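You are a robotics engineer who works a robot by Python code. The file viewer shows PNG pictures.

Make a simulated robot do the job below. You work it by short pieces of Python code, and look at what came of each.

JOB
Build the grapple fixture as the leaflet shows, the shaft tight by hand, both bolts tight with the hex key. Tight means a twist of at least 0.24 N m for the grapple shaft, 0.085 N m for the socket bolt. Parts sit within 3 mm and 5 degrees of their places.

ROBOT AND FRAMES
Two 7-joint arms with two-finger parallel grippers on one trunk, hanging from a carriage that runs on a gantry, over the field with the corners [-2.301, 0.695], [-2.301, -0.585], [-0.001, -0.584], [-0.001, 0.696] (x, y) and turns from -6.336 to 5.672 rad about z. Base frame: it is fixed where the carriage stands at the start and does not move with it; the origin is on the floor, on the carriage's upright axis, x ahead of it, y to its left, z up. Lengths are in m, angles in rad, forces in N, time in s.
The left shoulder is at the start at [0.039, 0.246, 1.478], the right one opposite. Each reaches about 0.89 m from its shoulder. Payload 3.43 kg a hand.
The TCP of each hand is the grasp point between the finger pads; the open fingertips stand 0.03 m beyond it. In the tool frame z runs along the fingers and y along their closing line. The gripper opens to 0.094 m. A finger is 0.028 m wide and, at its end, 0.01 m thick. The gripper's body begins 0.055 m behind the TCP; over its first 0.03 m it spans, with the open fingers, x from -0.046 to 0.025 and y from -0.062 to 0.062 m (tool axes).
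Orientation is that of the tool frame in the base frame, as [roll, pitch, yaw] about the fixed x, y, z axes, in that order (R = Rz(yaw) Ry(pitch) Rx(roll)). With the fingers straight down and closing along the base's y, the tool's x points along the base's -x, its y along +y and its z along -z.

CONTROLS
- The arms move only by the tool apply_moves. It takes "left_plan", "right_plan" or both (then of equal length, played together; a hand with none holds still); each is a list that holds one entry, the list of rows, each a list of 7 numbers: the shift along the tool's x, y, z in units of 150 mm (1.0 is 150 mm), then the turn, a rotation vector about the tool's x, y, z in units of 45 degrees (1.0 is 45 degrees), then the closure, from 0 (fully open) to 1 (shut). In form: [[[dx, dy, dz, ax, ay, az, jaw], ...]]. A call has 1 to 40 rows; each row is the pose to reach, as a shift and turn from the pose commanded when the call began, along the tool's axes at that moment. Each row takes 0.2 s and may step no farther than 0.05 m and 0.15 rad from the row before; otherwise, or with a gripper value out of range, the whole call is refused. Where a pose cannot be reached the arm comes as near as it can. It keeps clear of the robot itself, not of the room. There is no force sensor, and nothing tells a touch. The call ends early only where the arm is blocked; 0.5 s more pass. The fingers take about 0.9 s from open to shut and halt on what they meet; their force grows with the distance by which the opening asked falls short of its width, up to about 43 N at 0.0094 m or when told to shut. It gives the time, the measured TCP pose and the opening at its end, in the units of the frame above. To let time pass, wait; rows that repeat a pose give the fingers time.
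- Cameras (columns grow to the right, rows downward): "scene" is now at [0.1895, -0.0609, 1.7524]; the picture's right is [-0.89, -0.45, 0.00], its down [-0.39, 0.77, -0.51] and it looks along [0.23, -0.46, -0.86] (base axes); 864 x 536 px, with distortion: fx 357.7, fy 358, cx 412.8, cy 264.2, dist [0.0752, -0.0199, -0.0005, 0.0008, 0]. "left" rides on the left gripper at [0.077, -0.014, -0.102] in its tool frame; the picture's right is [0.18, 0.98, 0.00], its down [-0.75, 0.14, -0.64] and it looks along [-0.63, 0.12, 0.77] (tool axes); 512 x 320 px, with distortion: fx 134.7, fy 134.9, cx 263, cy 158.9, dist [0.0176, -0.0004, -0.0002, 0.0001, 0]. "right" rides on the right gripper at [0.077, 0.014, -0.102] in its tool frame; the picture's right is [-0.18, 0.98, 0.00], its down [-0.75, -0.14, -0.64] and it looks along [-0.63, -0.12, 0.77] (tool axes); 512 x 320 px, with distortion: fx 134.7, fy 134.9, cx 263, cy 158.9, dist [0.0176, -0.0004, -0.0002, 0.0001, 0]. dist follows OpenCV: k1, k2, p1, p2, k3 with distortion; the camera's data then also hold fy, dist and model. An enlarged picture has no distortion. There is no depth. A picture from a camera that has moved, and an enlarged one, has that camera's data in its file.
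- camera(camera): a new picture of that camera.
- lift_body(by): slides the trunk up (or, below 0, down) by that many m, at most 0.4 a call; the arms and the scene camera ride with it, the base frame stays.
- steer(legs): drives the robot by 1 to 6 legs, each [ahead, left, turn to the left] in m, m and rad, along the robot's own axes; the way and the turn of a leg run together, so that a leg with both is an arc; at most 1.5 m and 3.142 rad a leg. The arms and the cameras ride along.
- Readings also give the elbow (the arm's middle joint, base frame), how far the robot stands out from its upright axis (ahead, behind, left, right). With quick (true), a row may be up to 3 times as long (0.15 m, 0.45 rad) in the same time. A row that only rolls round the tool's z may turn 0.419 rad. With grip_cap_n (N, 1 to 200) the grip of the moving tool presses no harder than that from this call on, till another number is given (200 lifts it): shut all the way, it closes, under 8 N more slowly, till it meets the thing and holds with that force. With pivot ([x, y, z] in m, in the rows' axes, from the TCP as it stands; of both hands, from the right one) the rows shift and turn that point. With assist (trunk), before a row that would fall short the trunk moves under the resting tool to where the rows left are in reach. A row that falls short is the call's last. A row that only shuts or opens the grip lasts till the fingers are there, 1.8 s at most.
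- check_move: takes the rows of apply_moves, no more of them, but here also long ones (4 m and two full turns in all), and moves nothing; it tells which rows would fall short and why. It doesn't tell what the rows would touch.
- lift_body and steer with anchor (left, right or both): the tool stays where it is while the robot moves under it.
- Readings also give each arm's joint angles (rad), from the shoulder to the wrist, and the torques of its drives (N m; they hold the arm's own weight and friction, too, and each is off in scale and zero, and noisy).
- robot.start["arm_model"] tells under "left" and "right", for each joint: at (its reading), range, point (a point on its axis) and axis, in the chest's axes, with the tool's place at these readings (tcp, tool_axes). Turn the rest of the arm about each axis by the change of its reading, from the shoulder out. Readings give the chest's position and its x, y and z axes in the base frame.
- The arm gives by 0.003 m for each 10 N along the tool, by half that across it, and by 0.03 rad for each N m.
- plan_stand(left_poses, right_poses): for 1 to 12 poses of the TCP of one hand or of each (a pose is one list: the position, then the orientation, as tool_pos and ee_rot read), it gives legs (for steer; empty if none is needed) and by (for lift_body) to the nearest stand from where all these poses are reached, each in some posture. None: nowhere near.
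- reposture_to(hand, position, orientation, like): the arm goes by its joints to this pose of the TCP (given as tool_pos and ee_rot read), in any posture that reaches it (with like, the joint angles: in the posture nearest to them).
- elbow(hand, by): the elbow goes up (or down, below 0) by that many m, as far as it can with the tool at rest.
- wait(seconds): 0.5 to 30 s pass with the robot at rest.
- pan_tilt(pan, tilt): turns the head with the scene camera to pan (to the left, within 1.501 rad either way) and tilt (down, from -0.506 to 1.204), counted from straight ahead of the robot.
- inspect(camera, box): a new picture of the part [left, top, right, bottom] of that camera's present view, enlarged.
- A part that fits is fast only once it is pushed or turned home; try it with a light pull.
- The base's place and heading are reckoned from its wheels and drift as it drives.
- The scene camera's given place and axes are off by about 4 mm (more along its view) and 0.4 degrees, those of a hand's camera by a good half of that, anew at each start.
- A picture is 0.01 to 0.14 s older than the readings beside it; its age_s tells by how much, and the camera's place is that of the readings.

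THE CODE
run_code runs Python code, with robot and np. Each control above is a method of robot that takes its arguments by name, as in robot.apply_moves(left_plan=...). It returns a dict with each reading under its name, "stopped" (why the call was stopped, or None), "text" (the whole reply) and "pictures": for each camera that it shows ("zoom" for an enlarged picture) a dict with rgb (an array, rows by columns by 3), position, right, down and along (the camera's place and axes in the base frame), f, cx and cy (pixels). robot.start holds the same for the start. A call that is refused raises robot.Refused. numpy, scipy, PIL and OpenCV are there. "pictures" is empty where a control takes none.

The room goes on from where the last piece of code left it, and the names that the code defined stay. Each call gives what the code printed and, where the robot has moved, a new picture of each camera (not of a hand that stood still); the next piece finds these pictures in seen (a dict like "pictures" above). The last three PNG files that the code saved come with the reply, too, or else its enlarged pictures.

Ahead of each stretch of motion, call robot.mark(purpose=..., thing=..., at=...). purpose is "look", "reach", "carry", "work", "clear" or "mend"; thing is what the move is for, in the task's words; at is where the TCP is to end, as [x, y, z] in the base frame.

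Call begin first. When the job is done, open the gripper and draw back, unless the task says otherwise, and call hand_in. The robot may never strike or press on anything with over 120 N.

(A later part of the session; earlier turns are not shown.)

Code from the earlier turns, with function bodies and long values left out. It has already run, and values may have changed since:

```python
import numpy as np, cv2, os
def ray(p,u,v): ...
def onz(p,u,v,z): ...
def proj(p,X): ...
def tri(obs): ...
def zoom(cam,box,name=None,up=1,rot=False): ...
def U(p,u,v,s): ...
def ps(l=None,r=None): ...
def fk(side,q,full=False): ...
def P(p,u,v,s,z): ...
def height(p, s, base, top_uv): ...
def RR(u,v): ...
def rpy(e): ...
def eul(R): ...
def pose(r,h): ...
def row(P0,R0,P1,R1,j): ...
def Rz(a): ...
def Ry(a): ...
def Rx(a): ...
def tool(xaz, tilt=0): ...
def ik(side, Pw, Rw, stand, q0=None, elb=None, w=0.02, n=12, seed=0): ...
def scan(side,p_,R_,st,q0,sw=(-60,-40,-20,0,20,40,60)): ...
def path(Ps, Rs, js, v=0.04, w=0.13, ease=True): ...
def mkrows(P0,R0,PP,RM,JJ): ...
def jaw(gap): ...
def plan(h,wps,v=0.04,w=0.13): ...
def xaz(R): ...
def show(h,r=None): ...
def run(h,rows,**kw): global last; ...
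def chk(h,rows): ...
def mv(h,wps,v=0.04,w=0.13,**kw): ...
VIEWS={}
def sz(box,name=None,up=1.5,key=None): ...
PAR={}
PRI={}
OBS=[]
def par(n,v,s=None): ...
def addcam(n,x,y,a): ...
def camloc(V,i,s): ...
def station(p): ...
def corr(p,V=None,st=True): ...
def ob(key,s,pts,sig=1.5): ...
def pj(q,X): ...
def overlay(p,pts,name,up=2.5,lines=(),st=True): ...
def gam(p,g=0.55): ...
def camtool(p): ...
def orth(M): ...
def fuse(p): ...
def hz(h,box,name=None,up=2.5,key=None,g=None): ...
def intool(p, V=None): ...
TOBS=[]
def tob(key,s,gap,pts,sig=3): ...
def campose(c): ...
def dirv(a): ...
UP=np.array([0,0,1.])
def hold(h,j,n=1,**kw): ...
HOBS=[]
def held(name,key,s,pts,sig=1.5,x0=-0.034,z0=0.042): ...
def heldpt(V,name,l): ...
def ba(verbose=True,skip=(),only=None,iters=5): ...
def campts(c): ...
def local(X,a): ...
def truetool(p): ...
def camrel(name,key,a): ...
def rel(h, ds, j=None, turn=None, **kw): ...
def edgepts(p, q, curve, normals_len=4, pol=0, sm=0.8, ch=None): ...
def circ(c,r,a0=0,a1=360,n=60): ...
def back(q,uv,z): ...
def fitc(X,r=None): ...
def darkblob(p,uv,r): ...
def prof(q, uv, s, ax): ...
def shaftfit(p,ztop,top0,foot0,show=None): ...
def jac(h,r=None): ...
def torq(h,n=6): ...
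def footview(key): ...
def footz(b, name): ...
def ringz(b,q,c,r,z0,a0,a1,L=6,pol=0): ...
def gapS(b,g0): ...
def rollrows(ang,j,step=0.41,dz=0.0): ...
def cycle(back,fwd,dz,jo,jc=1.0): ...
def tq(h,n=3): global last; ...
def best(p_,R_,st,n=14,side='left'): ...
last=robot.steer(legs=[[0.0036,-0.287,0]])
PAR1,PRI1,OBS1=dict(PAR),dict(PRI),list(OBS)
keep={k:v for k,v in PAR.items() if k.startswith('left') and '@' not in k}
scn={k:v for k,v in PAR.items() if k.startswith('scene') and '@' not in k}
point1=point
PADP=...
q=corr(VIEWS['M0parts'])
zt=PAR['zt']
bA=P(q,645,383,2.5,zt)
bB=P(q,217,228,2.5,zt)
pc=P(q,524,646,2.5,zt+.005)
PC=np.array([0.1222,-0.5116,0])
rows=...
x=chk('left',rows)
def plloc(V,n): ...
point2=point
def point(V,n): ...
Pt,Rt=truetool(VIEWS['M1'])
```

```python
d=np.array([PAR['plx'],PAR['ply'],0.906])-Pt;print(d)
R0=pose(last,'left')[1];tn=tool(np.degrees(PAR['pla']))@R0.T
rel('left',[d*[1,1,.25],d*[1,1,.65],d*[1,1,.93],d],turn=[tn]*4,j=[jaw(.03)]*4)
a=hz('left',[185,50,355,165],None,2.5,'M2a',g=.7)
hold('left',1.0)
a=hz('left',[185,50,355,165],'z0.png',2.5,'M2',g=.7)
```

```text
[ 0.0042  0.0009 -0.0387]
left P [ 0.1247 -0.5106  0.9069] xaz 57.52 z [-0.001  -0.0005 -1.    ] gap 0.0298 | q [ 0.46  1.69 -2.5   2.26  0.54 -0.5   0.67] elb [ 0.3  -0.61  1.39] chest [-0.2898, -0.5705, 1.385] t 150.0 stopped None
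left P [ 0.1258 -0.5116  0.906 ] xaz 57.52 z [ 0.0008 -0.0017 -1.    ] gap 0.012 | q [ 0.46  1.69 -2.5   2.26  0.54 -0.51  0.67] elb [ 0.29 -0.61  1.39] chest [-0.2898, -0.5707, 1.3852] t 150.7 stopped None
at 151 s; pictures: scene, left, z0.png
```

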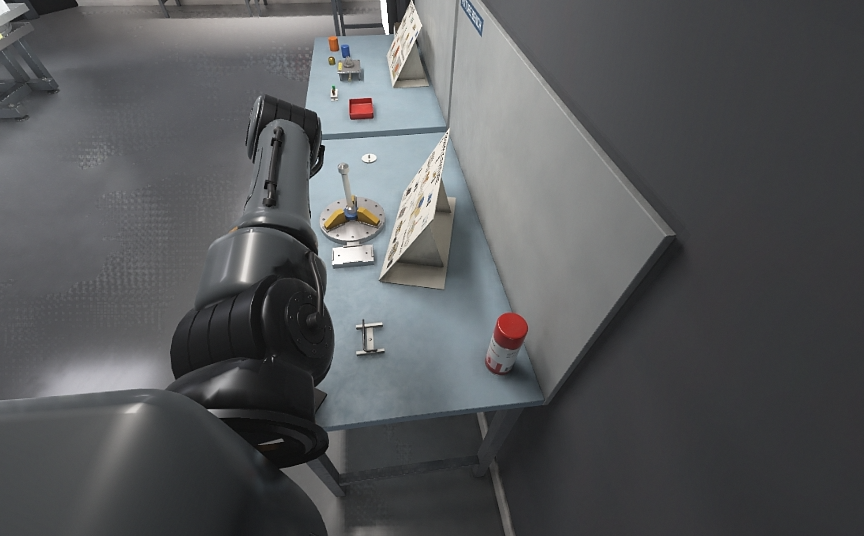

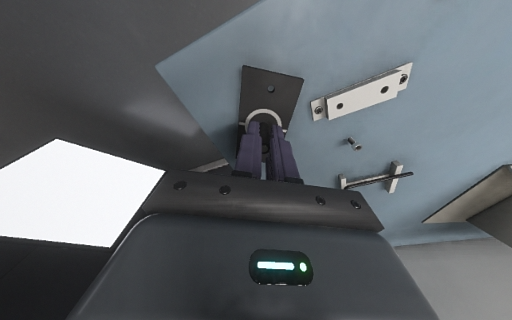

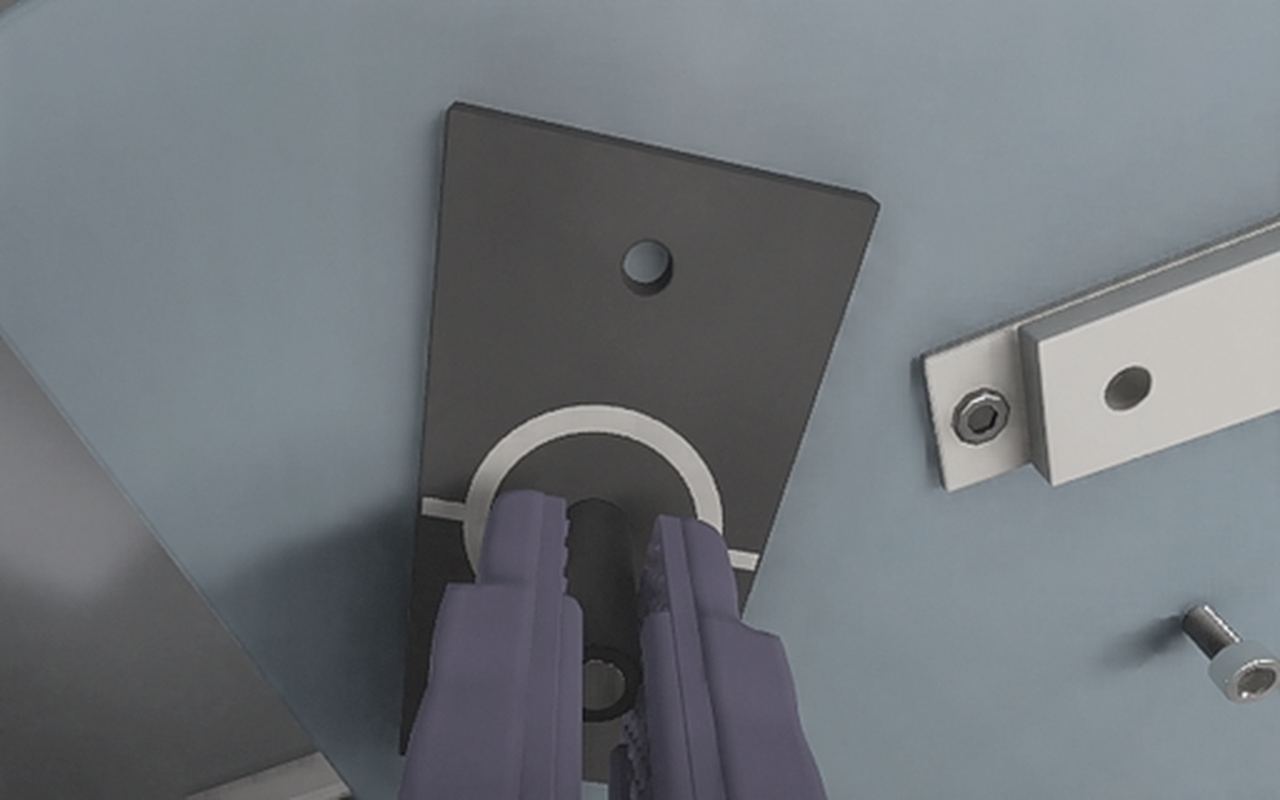

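```python
print(list(VIEWS.keys()))
print(pose(last,'left'))
print({k:(np.round(v,4) if not isinstance(v,dict) else '...') for k,v in (PAR.items() if isinstance(PAR,dict) else [])})
print(last.keys())
```

```text
['L0base', 'L0cam2', 'L0cam1', 'L1base', 'L1cam2', 'S1base', 'S1far', 'L1far', 'Lf1', 'Lf2', 'L2cam2', 'L2base', 'S2', 'L3cam2', 'L4', 'S4', 'L4f', 'L4cam2', 'L4pad', 'L4cam3', 'L5', 'L6', 'L7', 'S7', 'L8', 'S8', 'L9', 'S9', 'L10', 'S10', 'L11', 'S11', 'L12', 'L13', 'L14', 'L15', 'L16', 'L16col', 'L17', 'L17pad', 'L17col', 'L18', 'L19', 'L20', 'S20', 'L21', 'L22', 'L23', 'S23', 'L23shaft', 'L23head', 'L24', 'L25', 'L25stud', 'L26', 'S26', 'L27', 'L28', 'L29', 'S29', 'S30', 'L30', 'S31', 'L31', 'L31b', 'S32', 'L32', 'S33', 'L33', 'S34', 'L34', 'S35', 'L35', 'S36', 'L36', 'S37', 'L37', 'S38', 'L38', 'S39', 'L39', 'L40', 'L41', 'S41key', 'S42', 'M0pad', 'M0parts', 'T0', 'M1', 'M1key', 'M1bolt', 'M2a', 'M2']
(array([ 0.1258, -0.5116,  0.906 ]), array([[ 0.5369,  0.8436,  0.0008],
       [ 0.8436, -0.5369, -0.0017],
       [-0.001 ,  0.0016, -1.    ]]))
{'left0': np.float64(-0.001), 'left1': np.float64(0.0019), 'left2': np.float64(0.0037), 'left3': np.float64(-0.0031), 'left4': np.float64(0.002), 'left5': np.float64(0.0026), 'scene0': np.float64(0.0021), 'scene1': np.float64(-0.0001), 'scene2': np.float64(-0.0037), 'scene3': np.float64(-0.0037), 'scene4': np.float64(-0.0099), 'scene5': np.float64(0.0011), 'bx': np.float64(0.7083), 'by': np.float64(-0.6373), 'byaw': np.float64(0.0024), 'zs': np.float64(0.8727), 'rs': np.float64(0.0949), 'hx': np.float64(-0.1695), 'hy': np.float64(0.0419), 'ex': np.float64(-0.1351), 'wx': np.float64(-0.2042), 'cy': np.float64(0.0617), 'dz': np.float64(-0.002), 'zt': np.float64(0.851), 'left@0.4780,-0.6354,1.23780': np.float64(0.0001),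 'left@0.4780,-0.6354,1.23781': np.float64(-0.0003), 'left@0.4780,-0.6354,1.23782': np.float64(0.0001), 'left@0.4780,-0.6354,1.23783': np.float64(0.0006), 'left@0.4780,-0.6354,1.23784': np.float64(0.0002), 'left@0.4780,-0.6354,1.23785': np.float64(0.0), 'scene@-0.2192,-0.7392,1.66920': np.float64(-0.0003), 'scene@-0.2192,-0.7392,1.66921': np.float64(-0.0001), 'scene@-0.2192,-0.7392,1.66922': np.float64(0.0001), 'scene@-0.2192,-0.7392,1.66923': np.float64(-0.0001), 'scene@-0.2192,-0.7392,1.66924': np.float64(-0.0001), 'scene@-0.2192,-0.7392,1.66925': np.float64(0.0001), 'plL': np.float64(0.0554), 'plW': np.float64(0.0297), 'plT': np.float64(0.0074), 'plH': np.float64(0.0518), 'plx': np.float64(0.1254), 'ply': np.float64(-0.5127), 'pla': np.float64(1.0023), 'left@0.1516,-0.4411,1.04650': np.float64(-0.0002), 'left@0.1516,-0.4411,1.04651': np.float64(0.0001), 'left@0.1516,-0.4411,1.04652': np.float64(-0.0001), 'left@0.1516,-0.4411,1.04653': np.float64(-0.0001), 'left@0.1516,-0.4411,1.04654': np.float64(-0.0002), 'left@0.1516,-0.4411,1.04655': np.float64(-0.0001), 'bAx': np.float64(0.2241), 'bAy': np.float64(-0.5752), 'bAz': np.float64(0.8721)}
dict_keys(['stopped', 'text', 'time_s', 'left_tool_pos', 'left_ee_rot', 'left_finger_gap', 'left_joint angles', 'left_joint torques', 'left_elbow', 'right_tool_pos', 'right_ee_rot', 'right_finger_gap', 'right_joint angles', 'right_joint torques', 'right_elbow', "left joints allow a turn about the tool's z of", 'trunk travel left (down, up)', 'robot x, y, heading', 'stands out', 'chest position', 'chest axes', 'head pan, tilt', 'pictures'])
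at 151 s; pictures: none, as the robot has not moved
```

```python
print(last['text'][:1500])
r=robot.camera(camera='scene'); 
from PIL import Image
Image.fromarray(r['pictures']['scene']['rgb']).resize((1728,1072),Image.LANCZOS).save('s.png')
r2=robot.camera(camera='left')
Image.fromarray(r2['pictures']['left']['rgb']).resize((1280,800),Image.LANCZOS).save('l.png')
import dis
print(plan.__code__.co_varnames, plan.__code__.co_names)
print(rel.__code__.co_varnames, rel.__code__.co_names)
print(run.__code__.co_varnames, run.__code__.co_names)
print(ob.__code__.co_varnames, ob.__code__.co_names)
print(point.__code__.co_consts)
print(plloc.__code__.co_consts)
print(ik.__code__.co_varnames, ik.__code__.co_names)
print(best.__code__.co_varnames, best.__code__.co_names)
```

```text
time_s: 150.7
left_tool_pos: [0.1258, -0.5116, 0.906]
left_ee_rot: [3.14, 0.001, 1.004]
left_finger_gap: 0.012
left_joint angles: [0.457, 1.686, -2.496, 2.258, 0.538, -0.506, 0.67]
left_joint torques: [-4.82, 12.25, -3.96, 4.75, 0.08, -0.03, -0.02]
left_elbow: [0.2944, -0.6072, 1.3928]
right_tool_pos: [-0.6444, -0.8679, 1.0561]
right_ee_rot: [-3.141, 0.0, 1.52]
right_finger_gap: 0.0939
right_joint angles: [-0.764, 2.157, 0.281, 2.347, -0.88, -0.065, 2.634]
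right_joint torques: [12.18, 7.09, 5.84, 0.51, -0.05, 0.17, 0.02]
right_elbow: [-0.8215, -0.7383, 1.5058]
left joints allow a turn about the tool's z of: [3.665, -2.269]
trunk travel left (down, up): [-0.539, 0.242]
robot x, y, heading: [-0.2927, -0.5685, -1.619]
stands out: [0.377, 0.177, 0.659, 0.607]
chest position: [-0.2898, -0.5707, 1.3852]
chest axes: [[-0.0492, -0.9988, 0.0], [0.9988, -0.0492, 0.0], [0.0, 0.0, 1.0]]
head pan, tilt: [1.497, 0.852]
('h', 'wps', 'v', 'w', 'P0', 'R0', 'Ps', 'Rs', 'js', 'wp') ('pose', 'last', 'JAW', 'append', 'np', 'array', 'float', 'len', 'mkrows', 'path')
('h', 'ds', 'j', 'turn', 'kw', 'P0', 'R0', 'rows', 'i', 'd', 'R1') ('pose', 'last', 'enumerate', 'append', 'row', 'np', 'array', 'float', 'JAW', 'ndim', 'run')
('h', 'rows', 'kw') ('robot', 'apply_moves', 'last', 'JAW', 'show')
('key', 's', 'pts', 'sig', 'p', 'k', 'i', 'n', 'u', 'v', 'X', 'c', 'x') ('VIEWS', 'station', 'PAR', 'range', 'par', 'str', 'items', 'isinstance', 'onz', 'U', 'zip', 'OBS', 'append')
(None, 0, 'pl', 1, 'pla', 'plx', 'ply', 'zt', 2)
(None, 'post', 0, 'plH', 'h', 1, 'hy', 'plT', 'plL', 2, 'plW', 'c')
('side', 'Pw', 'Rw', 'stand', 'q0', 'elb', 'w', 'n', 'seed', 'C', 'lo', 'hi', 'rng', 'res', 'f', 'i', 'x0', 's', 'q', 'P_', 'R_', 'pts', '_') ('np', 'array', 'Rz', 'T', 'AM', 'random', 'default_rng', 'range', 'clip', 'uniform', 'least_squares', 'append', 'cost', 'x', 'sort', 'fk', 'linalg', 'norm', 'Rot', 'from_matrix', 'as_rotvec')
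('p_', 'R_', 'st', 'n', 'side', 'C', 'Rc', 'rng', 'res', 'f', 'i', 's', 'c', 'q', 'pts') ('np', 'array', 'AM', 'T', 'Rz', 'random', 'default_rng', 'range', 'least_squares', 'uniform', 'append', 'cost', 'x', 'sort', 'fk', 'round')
at 151 s; pictures: s.png, l.png
```

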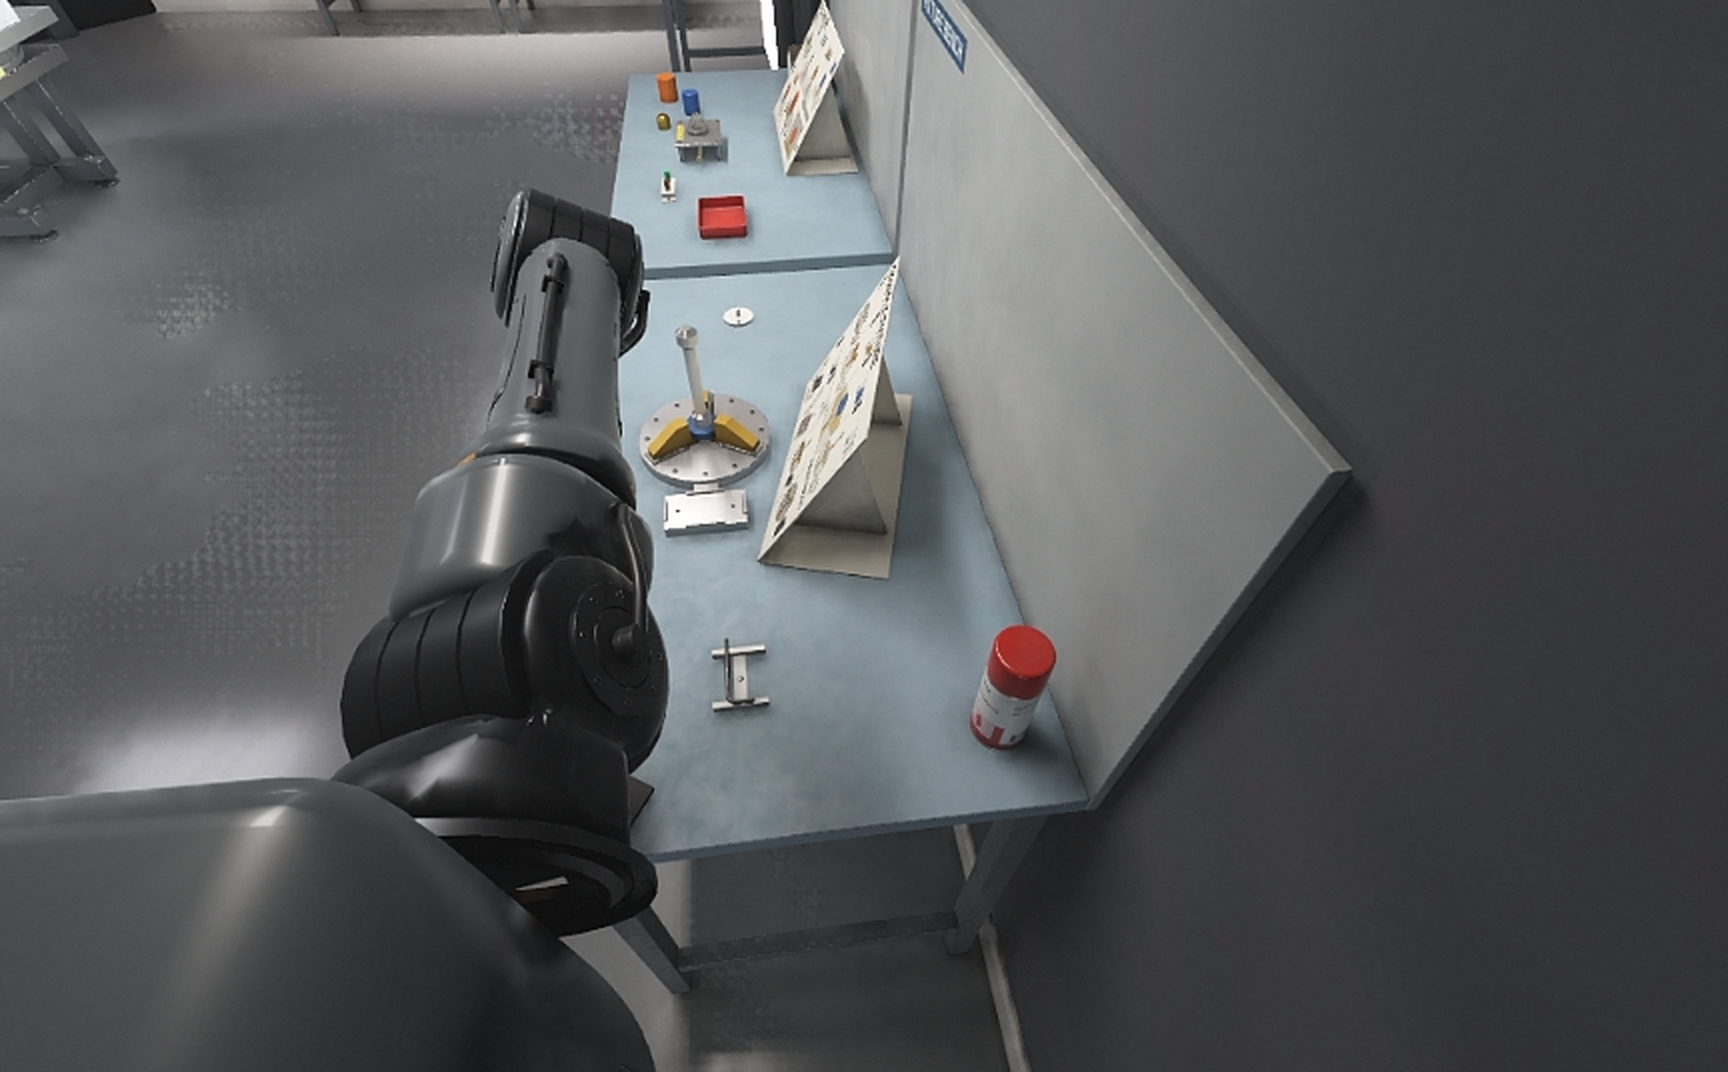

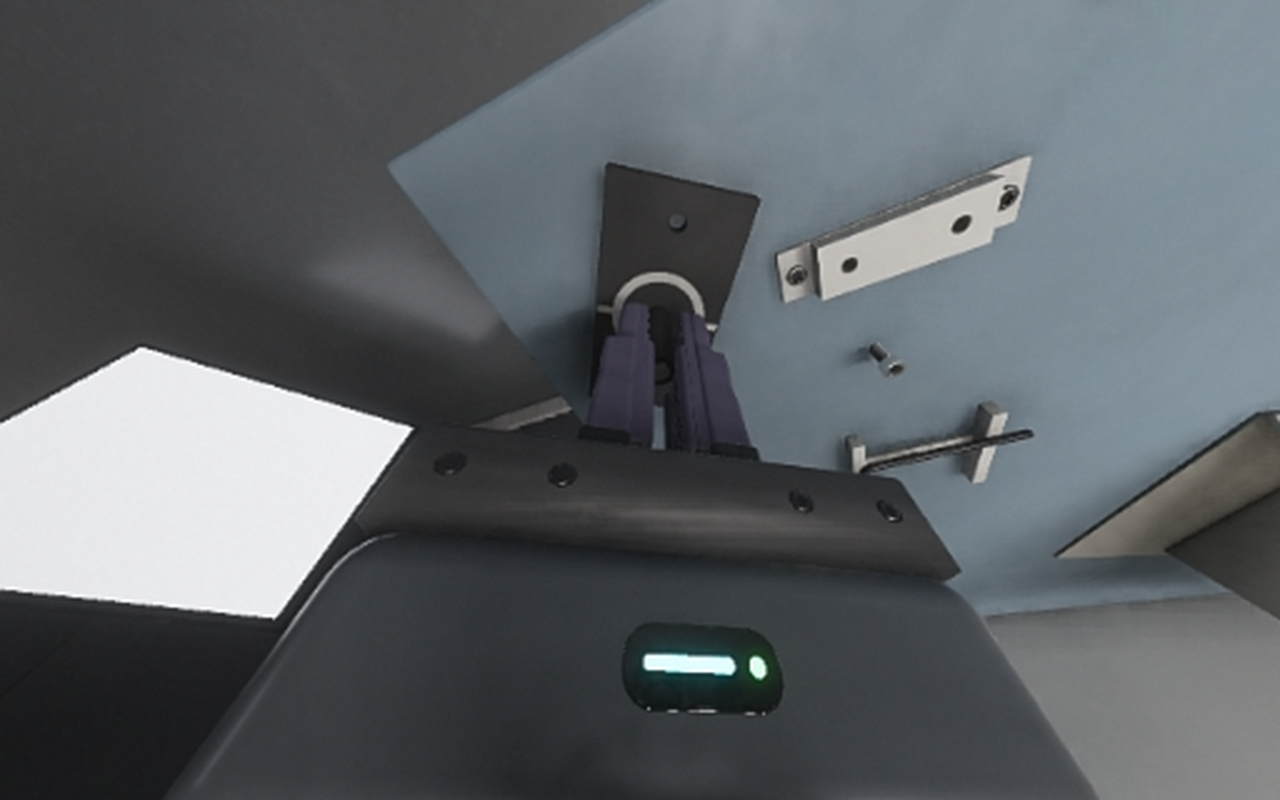

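```python
for k in ['M1','M1bolt','M0parts']:
    p=VIEWS[k]; print(k,p['rgb'].shape,p['position'],p['f'])
Image.fromarray(VIEWS['M1']['rgb']).resize((VIEWS['M1']['rgb'].shape[1]*2,VIEWS['M1']['rgb'].shape[0]*2),Image.LANCZOS).save('a.png')
Image.fromarray(VIEWS['M0parts']['rgb']).resize((VIEWS['M0parts']['rgb'].shape[1]*2,VIEWS['M0parts']['rgb'].shape[0]*2),Image.LANCZOS).save('b.png')
q=hz('left',[290,40,440,170],'c.png',2.5,'M2rack')
```

```text
M1 (320, 512, 3) [ 0.1516 -0.4411  1.0465] 408.4
M1bolt (320, 512, 3) [ 0.1516 -0.4411  1.0465] 1138.8
M0parts (320, 512, 3) [ 0.478  -0.6354  1.2378] 584.1
at 151 s; pictures: a.png, b.png, c.png
```

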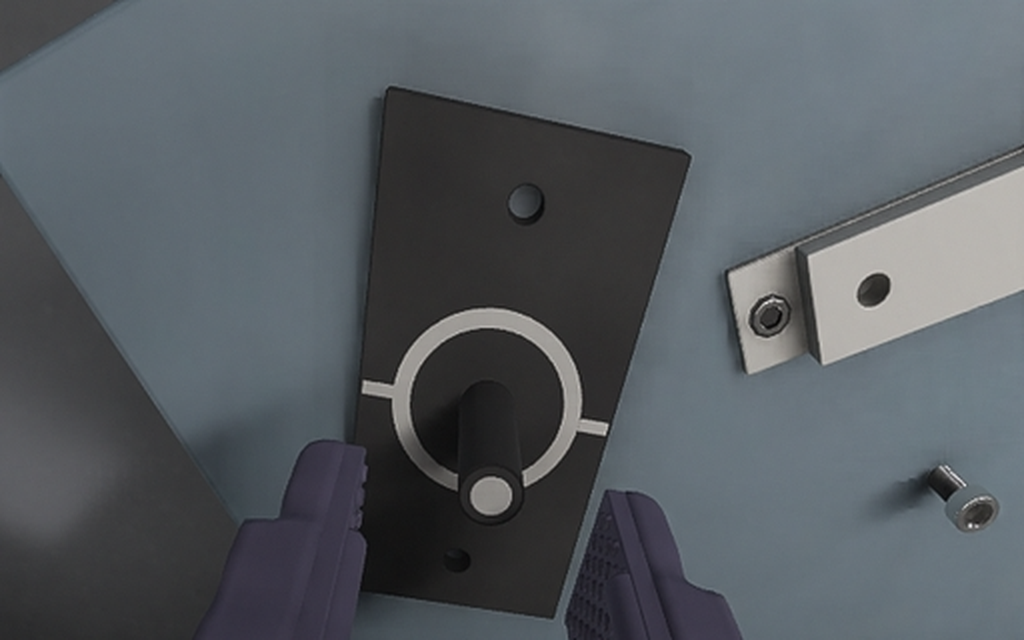

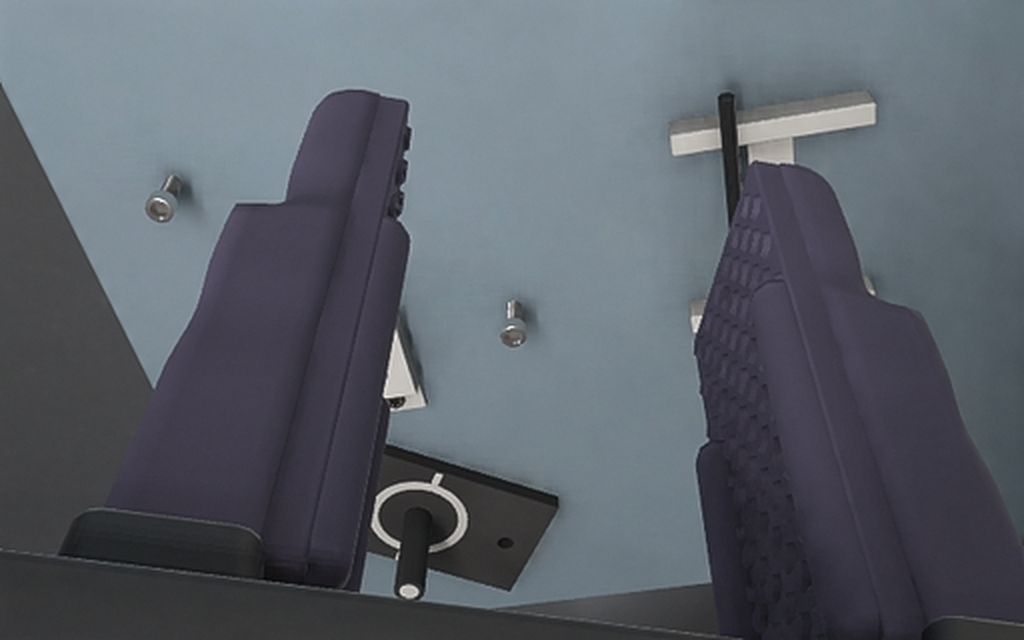

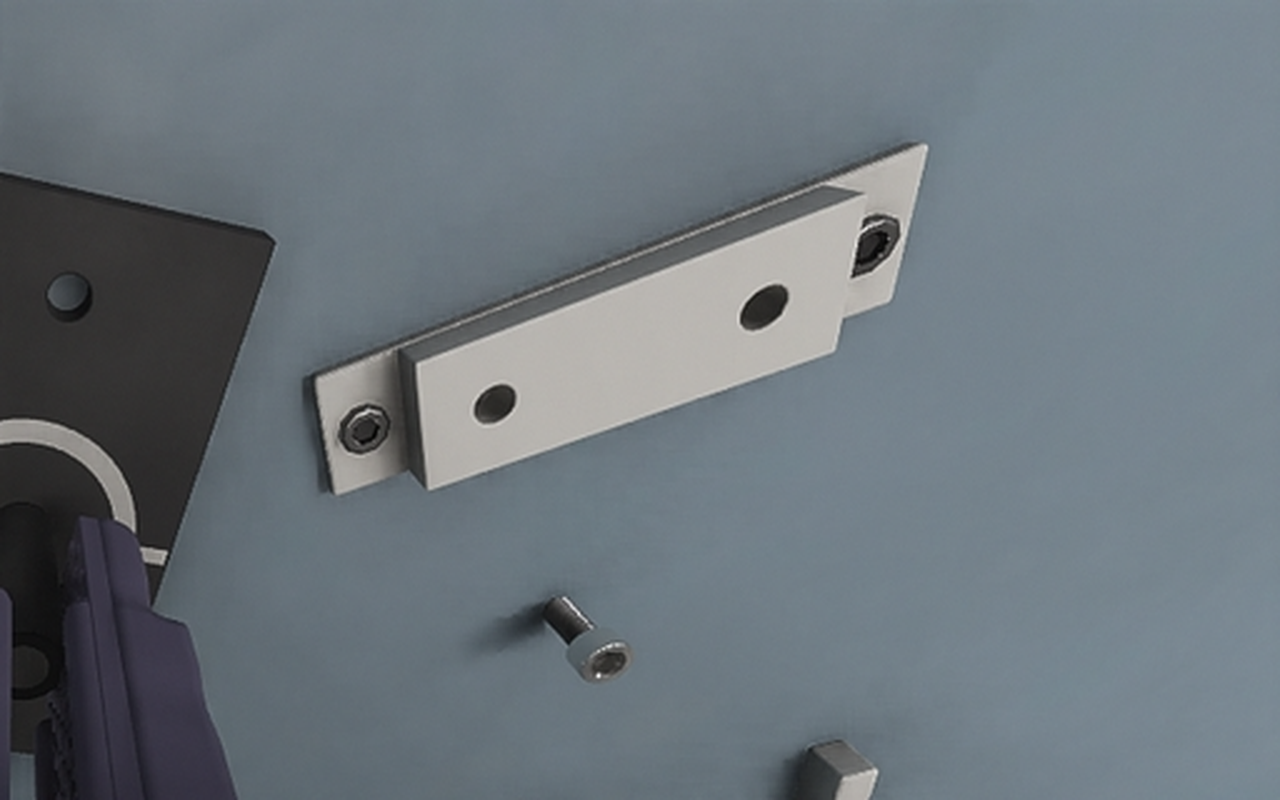

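```python
P0,R0=pose(last,'left')
tgt=np.array([0.5388,-0.6377,0.948])
wps=[(P0+[0,0,0.035],R0,1.0),(P0+[0.05,-0.02,0.075],tool(62),1.0),(np.array([0.46,-0.62,0.985]),tool(86),1.0),(np.array([0.53,-0.636,0.97]),tool(90),1.0),(tgt,tool(90),1.0)]
rows=plan('left',wps,v=0.035)
print(len(rows))
x=chk('left',rows); print(x['text'][:600])
```

```text
16
16 rows: every row is in reach
every row is in reach
at 151 s; pictures: scene
```

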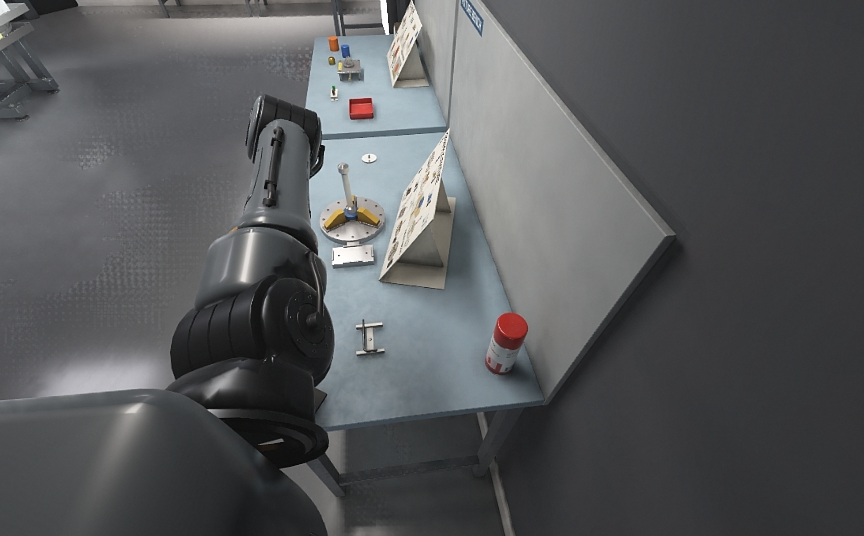

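```python
robot.mark(purpose='carry',thing='target plate',at=[0.5388,-0.6377,0.926])
run('left',rows)
q=hz('left',[185,50,355,165],'a.png',2.5,'M3')
q=sz([315,190,400,275],'b.png',1.5,'S43')
print(truetool(VIEWS['M3']))
```

```text
left P [ 0.5384 -0.6404  0.9479] xaz 89.38 z [-0.0016 -0.001  -1.    ] gap 0.0121 | q [ 0.27  1.72 -1.79  1.05 -0.07  0.66  1.54] elb [ 0.29 -0.63  1.4 ] chest [-0.2894, -0.5692, 1.3875] t 154.4 stopped None
(array([ 0.5382, -0.6413,  0.9481]), array([[ 0.0082,  1.    , -0.0004],
       [ 1.    , -0.0082, -0.0013],
       [-0.0013, -0.0004, -1.    ]]))
at 154 s; pictures: scene, left, a.png, b.png
```

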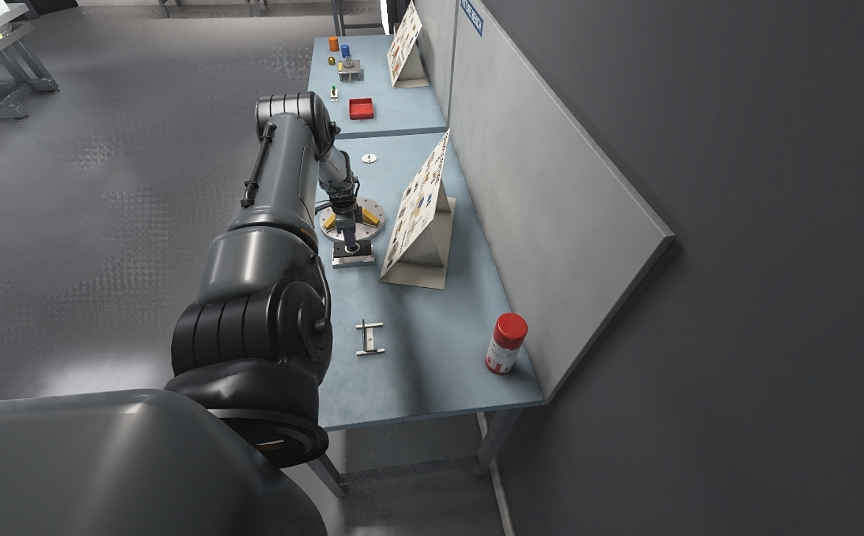

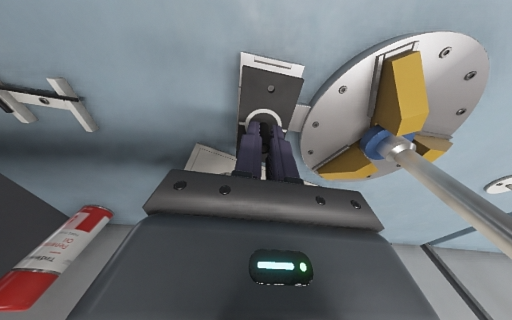

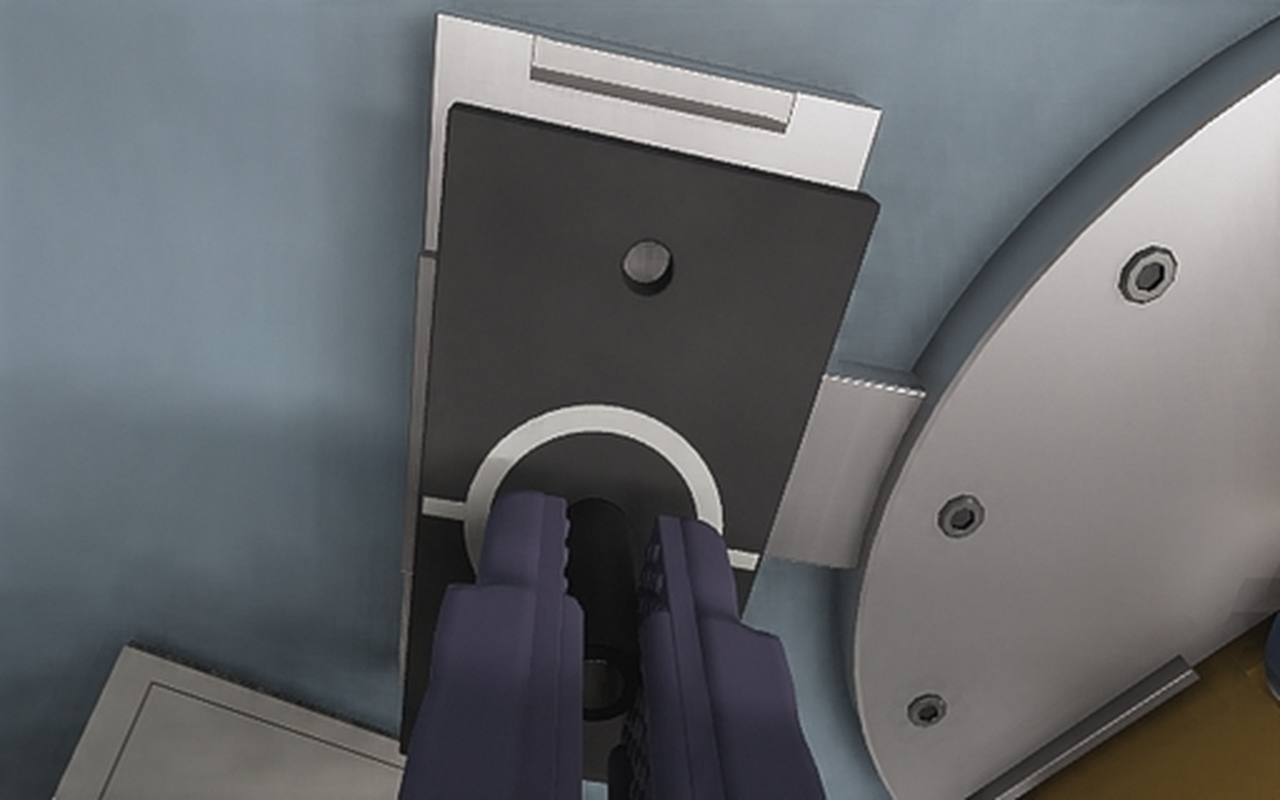

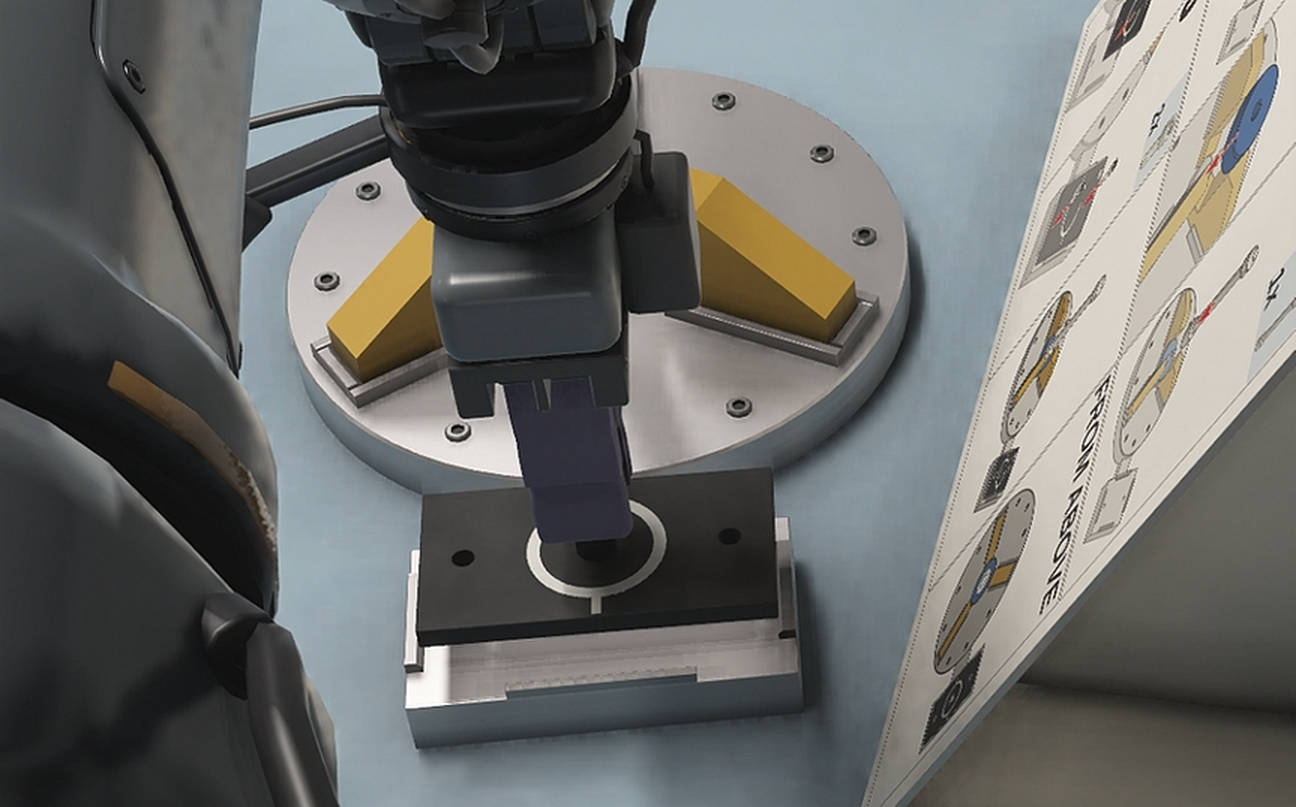

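```python
print([ (o[0] if isinstance(o[0],str) else None, o[1]) for o in OBS if (isinstance(o[0],str) and o[0] in('M1','M2','M2a'))][:30] if 'OBS' in globals() else None)
print(OBS[-1][:1] if not isinstance(OBS[-1][0],dict) else [type(z) for z in OBS[-1]])
for uv in [(1148,274),(961,516),(927,710)]:
    X=P(VIEWS['M3'],uv[0],uv[1],2.5,0.8727); d=X[:2]-[PAR['bx'],PAR['by']]
    print(X,np.degrees(np.arctan2(d[1],d[0])),np.linalg.norm(d))
for uv in [(439,14),(882,108)]:
    print(P(VIEWS['M3'],uv[0],uv[1],2.5,0.8707))
for n in ['pNW','pNE','holeN','holeS']: print(n,point(PAR,('pad',n)))
```

```text
[('M1', ('pl', 'post')), ('M1', ('pl', ('h', 1))), ('M1', ('pl', ('h', -1))), ('M1', ('pl', ('c', 1, 1))), ('M1', ('pl', ('c', 1, -1))), ('M1', ('pl', ('b', 1, 1))), ('M1', ('pl', ('b', 1, -1))), ('M1', ('pl', ('c', -1, -1))), ('M1', 'bA')]
('M0parts',)
[ 0.6251 -0.5871  0.8727] 148.90814103782978 0.09712457584990218
[ 0.6123 -0.6345  0.8727] 178.32305224778483 0.09595213539738778
[ 0.625  -0.6818  0.8727] -151.88986272002086 0.09437321455341809
[ 0.5032 -0.5733  0.8707]
[ 0.5723 -0.5728  0.8707]
pNW [ 0.504  -0.5761  0.8707]
pNE [ 0.573  -0.5759  0.8707]
holeN [ 0.5386 -0.5958  0.8707]
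holeS [ 0.5388 -0.6796  0.8707]
at 154 s; pictures: none, as the robot has not moved
```

```python
ob('M3',2.5,{('pad','pNW'):(439,14),('pad','pNE'):(882,108),('s',150):(1148,274),('s',180):(961,516),('s',210):(927,710)})
ob('M2',2.5,{('pl',('h',1)):(647,267),('pl',('c',1,1)):(448,110),('pl',('c',1,-1)):(880,206),('pl',('b',1,1)):(455,101),('pl',('b',1,-1)):(868,193)})
for o in OBS:
    if o[0]=='M1': print(o[1],o[2:4])
ba(verbose=True)
```

```text
('pl', 'post') (245.3, 247.7)
('pl', ('h', 1)) (262.5, 101.7)
('pl', ('h', -1)) (228.1, 280.1)
('pl', ('c', 1, 1)) (192.9, 45.3)
('pl', ('c', 1, -1)) (345.3, 77.7)
('pl', ('b', 1, 1)) (194.1, 42.5)
('pl', ('b', 1, -1)) (342.5, 74.5)
('pl', ('c', -1, -1)) (276.5, 308.9)
bA (487.7, 256.5)
rms 0.53 worst [('M1', ('pl', ('b', 1, -1)), array([-1.6,  0.7])), ('M1', ('pl', ('c', 1, 1)), array([-0.3, -1.5])), ('T0', ('pad', 'pSW'), array([-1.2, -0.6])), ('M3', ('pad', 'pNW'), array([-0.2, -1. ]))]
left0 -0.0008(0.2); left1 0.0019(0.2); left2 0.0036(0.2); left3 -0.0031(0.5); left4 0.0021(0.5); left5 0.0029(0.5); scene0 0.0024(1.5); scene1 -0.0000(1.5); scene2 -0.0035(1.6); scene3 -0.0041(1.4); scene4 -0.0095(1.4); scene5 0.0014(1.5); bx 0.7081(0.4); by -0.6382(0.4); byaw 0.0016(1.3); zs 0.8718(0.5); rs 0.0949(0.1); hx -0.1694(0.2); hy 0.0420(0.1); ex -0.1351(0.2); wx -0.2040(0.2); cy 0.0617(0.1); dz -0.0019(0.3); zt 0.8507(0.5); plL 0.0555(0.2); plW 0.0297(0.1); plT 0.0076(0.5); plH 0.0520(0.6); plx 0.1254(0.4); ply -0.5129(0.3); pla 1.0019(1.8); bAx 0.2241(0.4); bAy -0.5756(0.5); bAz 0.8720(0.6)
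at 154 s; pictures: none, as the robot has not moved
```

```python
def camT(key):
    q=corr(VIEWS[key]); return np.array(q['position']),np.array([q['right'],q['down'],q['along']]).T
c2,A2=camT('M2'); c3,A3=camT('M3')
def tr23(X): return c3+A3@(A2.T@(X-c2))
hN=tr23(point(PAR,('pl',('h',1)))); hS=tr23(point(PAR,('pl',('h',-1))))
pN=point(PAR,('pad','holeN')); pS=point(PAR,('pad','holeS'))
print(hN,hS,pN,pS)
d=(pN+pS)/2-(hN+hS)/2+[0,0,PAR['plT']]
a1=np.degrees(np.arctan2(*(hN-hS)[[1,0]])); a2=np.degrees(np.arctan2(*(pN-pS)[[1,0]]))
print('shift',d,'ang',a1,a2)
print(pose(last,'left')[0])
# rails
for uv in [(533,35),(797,94),(531,66),(790,120),(530,77),(785,132)]:
    print(uv,P(VIEWS['M3'],uv[0],uv[1],2.5,0.8699),P(VIEWS['M3'],uv[0],uv[1],2.5,0.874))
```

```text
[ 0.5389 -0.5987  0.8999] [ 0.538  -0.6826  0.8999] [ 0.5387 -0.5965  0.8699] [ 0.5388 -0.6804  0.8699]
shift [ 0.0003  0.0022 -0.0224] ang 89.37184227949376 90.08970152524887
[ 0.5384 -0.6404  0.9479]
(533, 35) [ 0.5173 -0.5734  0.8699] [ 0.5175 -0.5732  0.874 ]
(797, 94) [ 0.5588 -0.5735  0.8699] [ 0.558  -0.5733  0.874 ]
(531, 66) [ 0.5175 -0.5772  0.8699] [ 0.5177 -0.5769  0.874 ]
(790, 120) [ 0.5588 -0.5769  0.8699] [ 0.558  -0.5766  0.874 ]
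(530, 77) [ 0.5175 -0.5786  0.8699] [ 0.5177 -0.5783  0.874 ]
(785, 132) [ 0.5585 -0.5786  0.8699] [ 0.5577 -0.5783  0.874 ]
at 154 s; pictures: none, as the robot has not moved
```

```python
dd=np.array([0.0003,0.0022,0])
rel('left',[dd+[0,0,-0.008],dd+[0,0,-0.015],dd+[0,0,-0.019],dd+[0,0,-0.0215],dd+[0,0,-0.0228]],turn=[Rz(0.7)]*5)
q=hz('left',[185,50,355,165],'a.png',2.5,'M4')
q=hz('left',[250,70,290,105],'c.png',2.0,'M4h',g=0.5)
q=sz([325,230,385,275],'b.png',1.5,'S44')
print(truetool(VIEWS['M4']),last['left_joint torques'])
```

```text
left P [ 0.5385 -0.6379  0.9275] xaz 90.53 z [-0.0006 -0.001  -1.    ] gap 0.0121 | q [ 0.28  1.66 -1.85  1.   -0.    0.66  1.61] elb [ 0.29 -0.63  1.39] chest [-0.2892, -0.5695, 1.3876] t 155.5 stopped None
(array([ 0.5381, -0.6382,  0.9271]), array([[-0.0107,  0.9999, -0.0005],
       [ 0.9999,  0.0107, -0.0018],
       [-0.0018, -0.0005, -1.    ]])) [-1.75, 22.24, -1.39, -4.34, -0.04, -0.22, 0.14]
at 156 s; pictures: scene, left, a.png, c.png, b.png
```

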